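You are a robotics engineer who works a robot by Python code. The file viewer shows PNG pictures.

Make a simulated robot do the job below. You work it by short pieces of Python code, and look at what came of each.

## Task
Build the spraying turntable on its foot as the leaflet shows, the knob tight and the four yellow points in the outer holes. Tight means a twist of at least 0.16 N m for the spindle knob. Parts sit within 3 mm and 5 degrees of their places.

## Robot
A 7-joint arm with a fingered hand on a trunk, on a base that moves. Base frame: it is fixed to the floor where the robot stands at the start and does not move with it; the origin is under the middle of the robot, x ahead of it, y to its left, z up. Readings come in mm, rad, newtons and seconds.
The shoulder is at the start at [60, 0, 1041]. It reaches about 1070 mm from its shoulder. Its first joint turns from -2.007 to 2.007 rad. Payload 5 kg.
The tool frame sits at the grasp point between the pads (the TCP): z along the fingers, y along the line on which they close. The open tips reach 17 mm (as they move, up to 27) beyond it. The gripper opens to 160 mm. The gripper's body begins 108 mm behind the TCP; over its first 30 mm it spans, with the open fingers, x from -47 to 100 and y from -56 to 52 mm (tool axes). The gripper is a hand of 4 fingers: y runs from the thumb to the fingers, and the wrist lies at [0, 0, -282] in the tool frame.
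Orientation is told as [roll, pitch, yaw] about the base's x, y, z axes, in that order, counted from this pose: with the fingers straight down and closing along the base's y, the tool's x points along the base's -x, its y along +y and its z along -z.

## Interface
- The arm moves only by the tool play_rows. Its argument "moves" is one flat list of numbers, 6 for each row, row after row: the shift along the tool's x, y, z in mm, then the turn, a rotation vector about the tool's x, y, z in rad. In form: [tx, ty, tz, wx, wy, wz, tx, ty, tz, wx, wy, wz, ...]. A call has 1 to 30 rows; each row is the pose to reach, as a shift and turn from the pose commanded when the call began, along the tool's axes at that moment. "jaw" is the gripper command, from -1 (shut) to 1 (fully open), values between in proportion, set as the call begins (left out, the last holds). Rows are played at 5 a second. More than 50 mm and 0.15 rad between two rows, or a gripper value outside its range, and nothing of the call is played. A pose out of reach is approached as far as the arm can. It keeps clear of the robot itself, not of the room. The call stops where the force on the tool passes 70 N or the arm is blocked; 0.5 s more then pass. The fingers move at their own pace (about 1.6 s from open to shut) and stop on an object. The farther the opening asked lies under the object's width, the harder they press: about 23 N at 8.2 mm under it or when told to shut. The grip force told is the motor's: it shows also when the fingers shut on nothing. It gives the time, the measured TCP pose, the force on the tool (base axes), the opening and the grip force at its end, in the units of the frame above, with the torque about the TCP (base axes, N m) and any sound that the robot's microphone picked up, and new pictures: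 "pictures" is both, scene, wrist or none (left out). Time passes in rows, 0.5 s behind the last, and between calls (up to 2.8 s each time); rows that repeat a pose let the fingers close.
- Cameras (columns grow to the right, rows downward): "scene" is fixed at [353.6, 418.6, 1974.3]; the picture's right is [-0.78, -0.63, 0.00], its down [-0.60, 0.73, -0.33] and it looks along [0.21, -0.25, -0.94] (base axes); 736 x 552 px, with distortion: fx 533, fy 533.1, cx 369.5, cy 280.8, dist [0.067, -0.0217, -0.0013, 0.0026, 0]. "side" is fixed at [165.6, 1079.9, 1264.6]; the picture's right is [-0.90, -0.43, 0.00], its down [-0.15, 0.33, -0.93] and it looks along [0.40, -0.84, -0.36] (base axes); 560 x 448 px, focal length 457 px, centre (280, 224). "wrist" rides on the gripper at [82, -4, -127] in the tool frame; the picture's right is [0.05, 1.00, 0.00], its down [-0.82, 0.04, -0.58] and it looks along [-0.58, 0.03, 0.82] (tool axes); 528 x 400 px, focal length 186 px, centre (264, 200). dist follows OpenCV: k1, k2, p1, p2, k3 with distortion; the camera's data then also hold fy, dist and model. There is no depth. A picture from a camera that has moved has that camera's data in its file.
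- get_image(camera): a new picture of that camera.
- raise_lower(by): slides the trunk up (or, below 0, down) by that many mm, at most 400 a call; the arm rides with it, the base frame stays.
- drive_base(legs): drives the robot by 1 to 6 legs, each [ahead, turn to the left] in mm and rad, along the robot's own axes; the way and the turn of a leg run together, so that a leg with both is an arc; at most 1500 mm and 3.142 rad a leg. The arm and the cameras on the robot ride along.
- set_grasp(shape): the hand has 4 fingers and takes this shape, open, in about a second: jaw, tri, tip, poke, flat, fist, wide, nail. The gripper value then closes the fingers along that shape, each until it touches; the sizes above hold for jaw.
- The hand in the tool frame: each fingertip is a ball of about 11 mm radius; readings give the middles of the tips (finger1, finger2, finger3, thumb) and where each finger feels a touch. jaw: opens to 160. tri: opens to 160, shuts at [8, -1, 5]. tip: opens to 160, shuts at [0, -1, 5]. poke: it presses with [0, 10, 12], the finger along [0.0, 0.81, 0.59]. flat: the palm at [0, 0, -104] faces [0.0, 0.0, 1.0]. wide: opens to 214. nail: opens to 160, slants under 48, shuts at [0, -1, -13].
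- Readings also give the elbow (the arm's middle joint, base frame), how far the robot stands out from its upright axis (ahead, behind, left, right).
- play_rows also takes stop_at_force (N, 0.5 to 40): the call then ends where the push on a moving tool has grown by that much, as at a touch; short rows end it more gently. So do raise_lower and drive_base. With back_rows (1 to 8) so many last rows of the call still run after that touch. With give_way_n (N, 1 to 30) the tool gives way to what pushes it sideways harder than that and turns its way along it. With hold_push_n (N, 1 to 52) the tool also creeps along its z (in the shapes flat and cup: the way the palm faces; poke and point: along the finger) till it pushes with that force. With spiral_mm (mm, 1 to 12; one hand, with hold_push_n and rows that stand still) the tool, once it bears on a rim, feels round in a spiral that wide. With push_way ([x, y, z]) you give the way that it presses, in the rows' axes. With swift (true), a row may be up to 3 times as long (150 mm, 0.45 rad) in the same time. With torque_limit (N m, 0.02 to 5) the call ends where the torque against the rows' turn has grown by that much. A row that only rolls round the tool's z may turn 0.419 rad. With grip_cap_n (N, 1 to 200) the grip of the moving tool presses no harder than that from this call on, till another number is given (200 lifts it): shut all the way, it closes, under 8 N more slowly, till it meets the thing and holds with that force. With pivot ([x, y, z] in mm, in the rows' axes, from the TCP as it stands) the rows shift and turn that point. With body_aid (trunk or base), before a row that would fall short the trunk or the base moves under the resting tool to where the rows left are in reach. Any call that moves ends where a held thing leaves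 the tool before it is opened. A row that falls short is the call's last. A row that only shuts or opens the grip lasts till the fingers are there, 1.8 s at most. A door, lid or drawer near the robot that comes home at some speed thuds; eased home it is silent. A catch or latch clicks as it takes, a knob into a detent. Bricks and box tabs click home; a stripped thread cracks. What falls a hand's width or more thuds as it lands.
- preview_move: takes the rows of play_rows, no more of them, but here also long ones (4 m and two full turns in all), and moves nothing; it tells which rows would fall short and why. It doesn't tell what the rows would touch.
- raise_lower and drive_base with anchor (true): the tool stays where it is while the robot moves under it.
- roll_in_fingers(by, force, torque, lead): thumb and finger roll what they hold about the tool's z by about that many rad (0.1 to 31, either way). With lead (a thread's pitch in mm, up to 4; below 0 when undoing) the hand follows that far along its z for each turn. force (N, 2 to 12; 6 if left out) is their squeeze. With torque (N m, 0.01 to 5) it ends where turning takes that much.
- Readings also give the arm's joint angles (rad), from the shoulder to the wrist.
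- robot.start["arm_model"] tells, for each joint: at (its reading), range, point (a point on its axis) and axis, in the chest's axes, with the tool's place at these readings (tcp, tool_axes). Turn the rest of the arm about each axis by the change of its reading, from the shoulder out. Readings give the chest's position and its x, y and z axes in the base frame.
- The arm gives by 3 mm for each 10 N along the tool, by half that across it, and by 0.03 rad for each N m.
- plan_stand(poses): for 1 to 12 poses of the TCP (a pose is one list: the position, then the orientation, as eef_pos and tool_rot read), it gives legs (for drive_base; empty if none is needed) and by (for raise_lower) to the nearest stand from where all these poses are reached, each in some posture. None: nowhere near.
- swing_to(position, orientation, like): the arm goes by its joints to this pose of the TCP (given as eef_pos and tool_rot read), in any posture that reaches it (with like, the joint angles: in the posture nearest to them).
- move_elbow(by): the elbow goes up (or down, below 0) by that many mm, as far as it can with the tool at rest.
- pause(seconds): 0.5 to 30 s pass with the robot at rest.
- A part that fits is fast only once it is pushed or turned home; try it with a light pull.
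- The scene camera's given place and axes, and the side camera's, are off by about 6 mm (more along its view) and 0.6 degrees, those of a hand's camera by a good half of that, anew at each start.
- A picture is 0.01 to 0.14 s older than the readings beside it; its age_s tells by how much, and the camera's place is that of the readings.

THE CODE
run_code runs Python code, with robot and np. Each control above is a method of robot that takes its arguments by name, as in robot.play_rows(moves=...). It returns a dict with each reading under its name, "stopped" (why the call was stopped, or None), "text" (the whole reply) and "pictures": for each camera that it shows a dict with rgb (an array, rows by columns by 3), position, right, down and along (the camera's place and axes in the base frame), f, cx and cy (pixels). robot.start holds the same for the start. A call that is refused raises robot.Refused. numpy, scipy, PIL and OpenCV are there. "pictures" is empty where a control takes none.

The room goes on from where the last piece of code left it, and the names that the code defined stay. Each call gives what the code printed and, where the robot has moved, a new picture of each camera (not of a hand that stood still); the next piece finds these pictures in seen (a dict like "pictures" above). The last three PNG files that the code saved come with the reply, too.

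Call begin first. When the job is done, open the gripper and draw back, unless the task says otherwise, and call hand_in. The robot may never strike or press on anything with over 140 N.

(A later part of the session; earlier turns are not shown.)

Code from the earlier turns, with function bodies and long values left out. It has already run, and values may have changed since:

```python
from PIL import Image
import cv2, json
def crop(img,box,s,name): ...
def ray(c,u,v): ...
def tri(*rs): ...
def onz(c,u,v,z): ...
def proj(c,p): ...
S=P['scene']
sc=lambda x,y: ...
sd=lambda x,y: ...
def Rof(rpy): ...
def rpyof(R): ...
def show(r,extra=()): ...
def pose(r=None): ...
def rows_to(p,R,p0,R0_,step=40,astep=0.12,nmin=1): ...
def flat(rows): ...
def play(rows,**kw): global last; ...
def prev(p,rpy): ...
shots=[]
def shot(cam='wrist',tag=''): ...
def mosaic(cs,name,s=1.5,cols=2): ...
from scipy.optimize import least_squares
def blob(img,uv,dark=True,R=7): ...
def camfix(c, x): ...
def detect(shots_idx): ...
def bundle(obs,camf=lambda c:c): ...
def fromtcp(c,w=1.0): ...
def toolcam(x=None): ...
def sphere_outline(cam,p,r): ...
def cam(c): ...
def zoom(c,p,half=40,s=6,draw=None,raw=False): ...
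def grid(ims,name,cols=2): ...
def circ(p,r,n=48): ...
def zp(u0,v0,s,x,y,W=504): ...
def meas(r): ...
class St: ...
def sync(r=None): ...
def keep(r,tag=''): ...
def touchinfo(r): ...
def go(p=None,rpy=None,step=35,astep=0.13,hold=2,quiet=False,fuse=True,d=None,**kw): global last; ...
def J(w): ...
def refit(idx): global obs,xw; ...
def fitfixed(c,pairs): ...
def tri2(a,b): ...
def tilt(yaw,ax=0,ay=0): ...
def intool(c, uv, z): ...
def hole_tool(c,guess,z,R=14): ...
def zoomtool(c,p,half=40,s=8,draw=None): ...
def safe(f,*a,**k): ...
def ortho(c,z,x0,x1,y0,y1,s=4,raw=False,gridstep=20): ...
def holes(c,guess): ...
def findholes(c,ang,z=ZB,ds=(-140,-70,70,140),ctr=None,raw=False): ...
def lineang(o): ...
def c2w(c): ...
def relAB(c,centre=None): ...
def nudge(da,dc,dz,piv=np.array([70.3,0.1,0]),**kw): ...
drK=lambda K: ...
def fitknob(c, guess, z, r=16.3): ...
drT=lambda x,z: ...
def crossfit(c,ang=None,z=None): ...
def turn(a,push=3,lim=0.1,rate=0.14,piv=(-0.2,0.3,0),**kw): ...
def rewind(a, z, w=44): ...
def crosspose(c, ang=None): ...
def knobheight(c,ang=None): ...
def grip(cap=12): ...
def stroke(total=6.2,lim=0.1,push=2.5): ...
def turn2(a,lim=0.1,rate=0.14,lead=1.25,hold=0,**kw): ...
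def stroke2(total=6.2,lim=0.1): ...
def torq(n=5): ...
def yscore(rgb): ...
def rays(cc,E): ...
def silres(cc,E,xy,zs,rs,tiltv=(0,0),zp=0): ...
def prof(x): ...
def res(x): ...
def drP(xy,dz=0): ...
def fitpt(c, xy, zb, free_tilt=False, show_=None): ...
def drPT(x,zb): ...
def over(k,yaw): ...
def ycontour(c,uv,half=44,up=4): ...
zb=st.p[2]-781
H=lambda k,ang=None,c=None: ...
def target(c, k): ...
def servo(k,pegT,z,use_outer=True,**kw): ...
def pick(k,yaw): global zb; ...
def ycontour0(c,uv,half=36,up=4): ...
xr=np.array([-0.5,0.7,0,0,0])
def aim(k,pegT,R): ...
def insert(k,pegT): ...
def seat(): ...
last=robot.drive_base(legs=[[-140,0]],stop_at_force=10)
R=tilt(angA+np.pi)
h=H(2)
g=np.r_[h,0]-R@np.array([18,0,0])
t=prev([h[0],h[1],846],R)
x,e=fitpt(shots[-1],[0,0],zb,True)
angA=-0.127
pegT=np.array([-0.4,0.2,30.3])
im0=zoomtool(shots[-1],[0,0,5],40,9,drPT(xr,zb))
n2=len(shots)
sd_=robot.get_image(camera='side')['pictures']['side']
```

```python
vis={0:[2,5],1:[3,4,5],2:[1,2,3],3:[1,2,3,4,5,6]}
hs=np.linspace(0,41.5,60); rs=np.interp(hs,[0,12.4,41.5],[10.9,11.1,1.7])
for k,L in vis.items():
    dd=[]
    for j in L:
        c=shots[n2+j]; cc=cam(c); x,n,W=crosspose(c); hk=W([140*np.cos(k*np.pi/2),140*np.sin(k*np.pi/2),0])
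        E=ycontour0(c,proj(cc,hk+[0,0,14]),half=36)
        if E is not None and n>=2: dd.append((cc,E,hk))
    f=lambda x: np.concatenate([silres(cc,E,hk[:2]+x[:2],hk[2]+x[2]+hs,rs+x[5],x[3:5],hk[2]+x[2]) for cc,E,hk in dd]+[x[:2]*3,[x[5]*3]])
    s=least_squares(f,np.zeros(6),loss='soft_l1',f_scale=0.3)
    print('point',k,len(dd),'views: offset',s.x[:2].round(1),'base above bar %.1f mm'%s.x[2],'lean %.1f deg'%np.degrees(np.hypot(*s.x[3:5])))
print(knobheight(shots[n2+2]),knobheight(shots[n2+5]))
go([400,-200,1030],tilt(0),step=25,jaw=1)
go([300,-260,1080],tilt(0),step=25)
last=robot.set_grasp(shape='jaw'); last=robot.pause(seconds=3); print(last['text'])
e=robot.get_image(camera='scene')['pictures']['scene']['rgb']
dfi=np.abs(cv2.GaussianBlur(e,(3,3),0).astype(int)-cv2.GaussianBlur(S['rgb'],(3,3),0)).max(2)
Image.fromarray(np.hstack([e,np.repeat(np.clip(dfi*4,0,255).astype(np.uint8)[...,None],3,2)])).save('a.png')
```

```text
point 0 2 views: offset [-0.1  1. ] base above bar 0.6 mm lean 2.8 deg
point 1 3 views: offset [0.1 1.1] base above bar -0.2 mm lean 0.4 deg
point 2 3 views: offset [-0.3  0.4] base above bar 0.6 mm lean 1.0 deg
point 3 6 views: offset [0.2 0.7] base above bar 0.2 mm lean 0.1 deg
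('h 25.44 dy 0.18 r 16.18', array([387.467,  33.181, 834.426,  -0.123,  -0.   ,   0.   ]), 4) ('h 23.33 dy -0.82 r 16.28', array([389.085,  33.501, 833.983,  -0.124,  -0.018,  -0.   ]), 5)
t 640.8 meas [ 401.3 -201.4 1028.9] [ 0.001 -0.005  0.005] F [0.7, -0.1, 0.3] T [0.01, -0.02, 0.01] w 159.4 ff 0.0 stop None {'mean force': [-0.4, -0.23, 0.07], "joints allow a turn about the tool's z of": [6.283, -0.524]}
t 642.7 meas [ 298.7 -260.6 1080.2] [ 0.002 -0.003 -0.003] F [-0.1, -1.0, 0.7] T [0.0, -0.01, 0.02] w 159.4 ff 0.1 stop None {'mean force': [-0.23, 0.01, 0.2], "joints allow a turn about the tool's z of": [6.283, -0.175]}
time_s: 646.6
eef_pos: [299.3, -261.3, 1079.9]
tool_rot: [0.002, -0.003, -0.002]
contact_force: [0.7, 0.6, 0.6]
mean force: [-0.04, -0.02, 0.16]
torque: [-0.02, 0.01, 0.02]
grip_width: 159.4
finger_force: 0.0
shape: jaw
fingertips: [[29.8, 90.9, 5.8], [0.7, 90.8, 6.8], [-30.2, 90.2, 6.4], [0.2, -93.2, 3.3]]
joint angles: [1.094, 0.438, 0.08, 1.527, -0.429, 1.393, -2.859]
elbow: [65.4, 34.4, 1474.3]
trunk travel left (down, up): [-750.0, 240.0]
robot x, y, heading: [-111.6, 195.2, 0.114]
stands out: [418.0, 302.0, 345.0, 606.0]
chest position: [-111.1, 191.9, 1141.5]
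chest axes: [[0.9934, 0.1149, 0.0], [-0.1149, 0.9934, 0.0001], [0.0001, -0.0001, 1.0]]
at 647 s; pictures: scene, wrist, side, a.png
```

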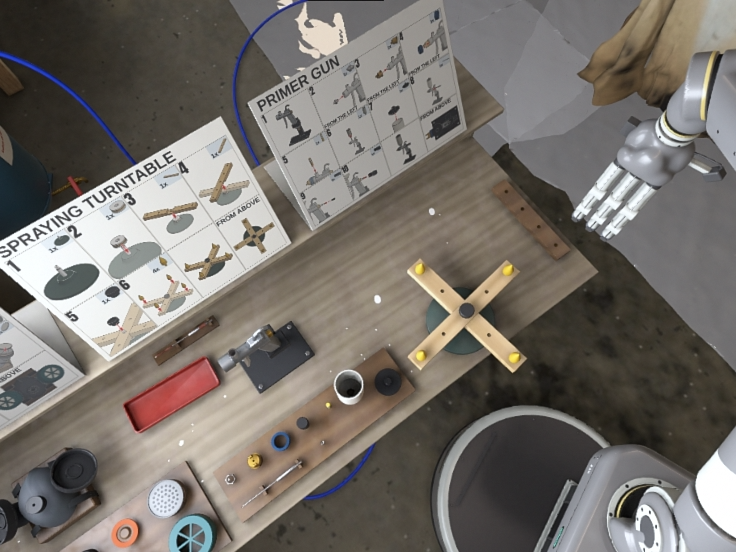

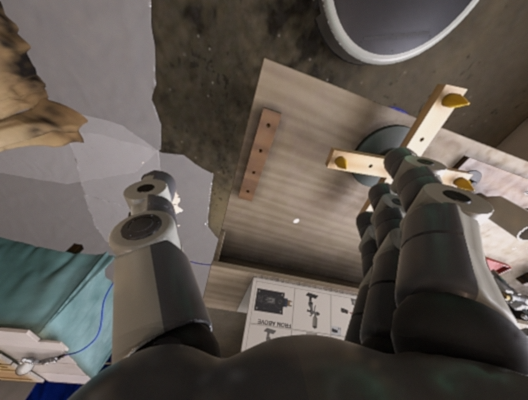

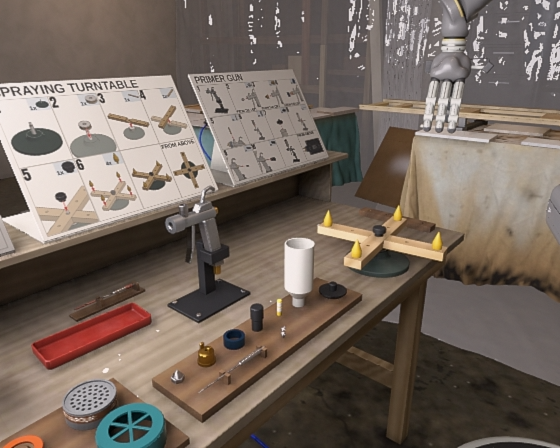

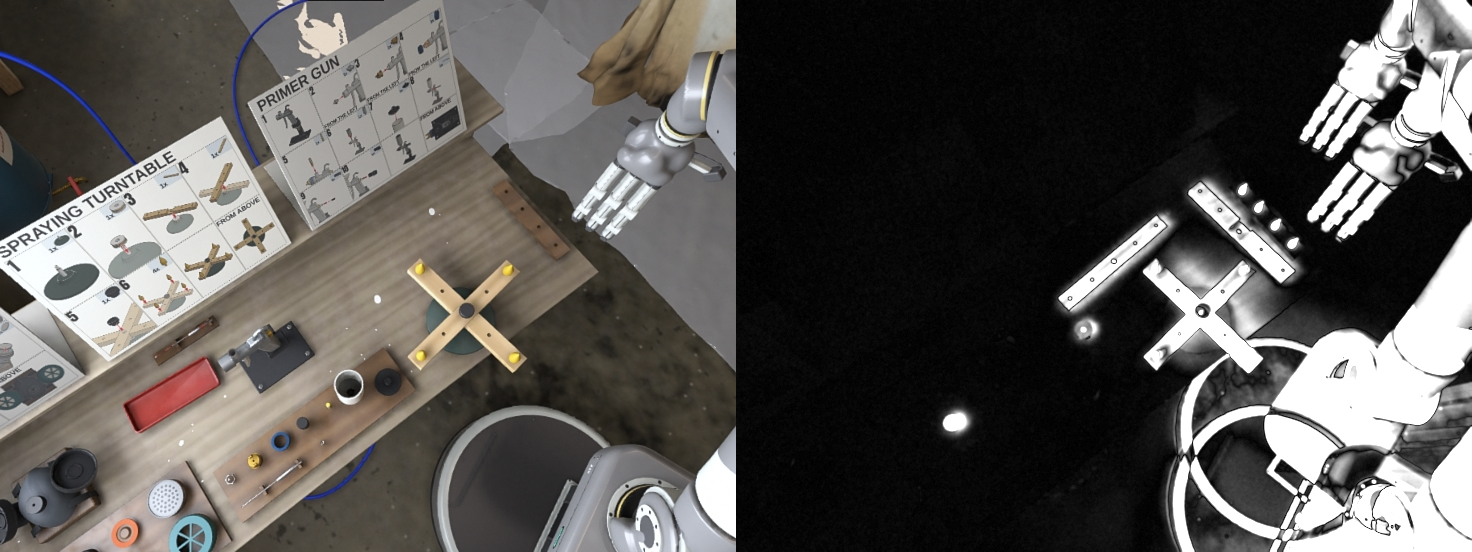

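Request:
hand_in()

```text
Handed in.
```

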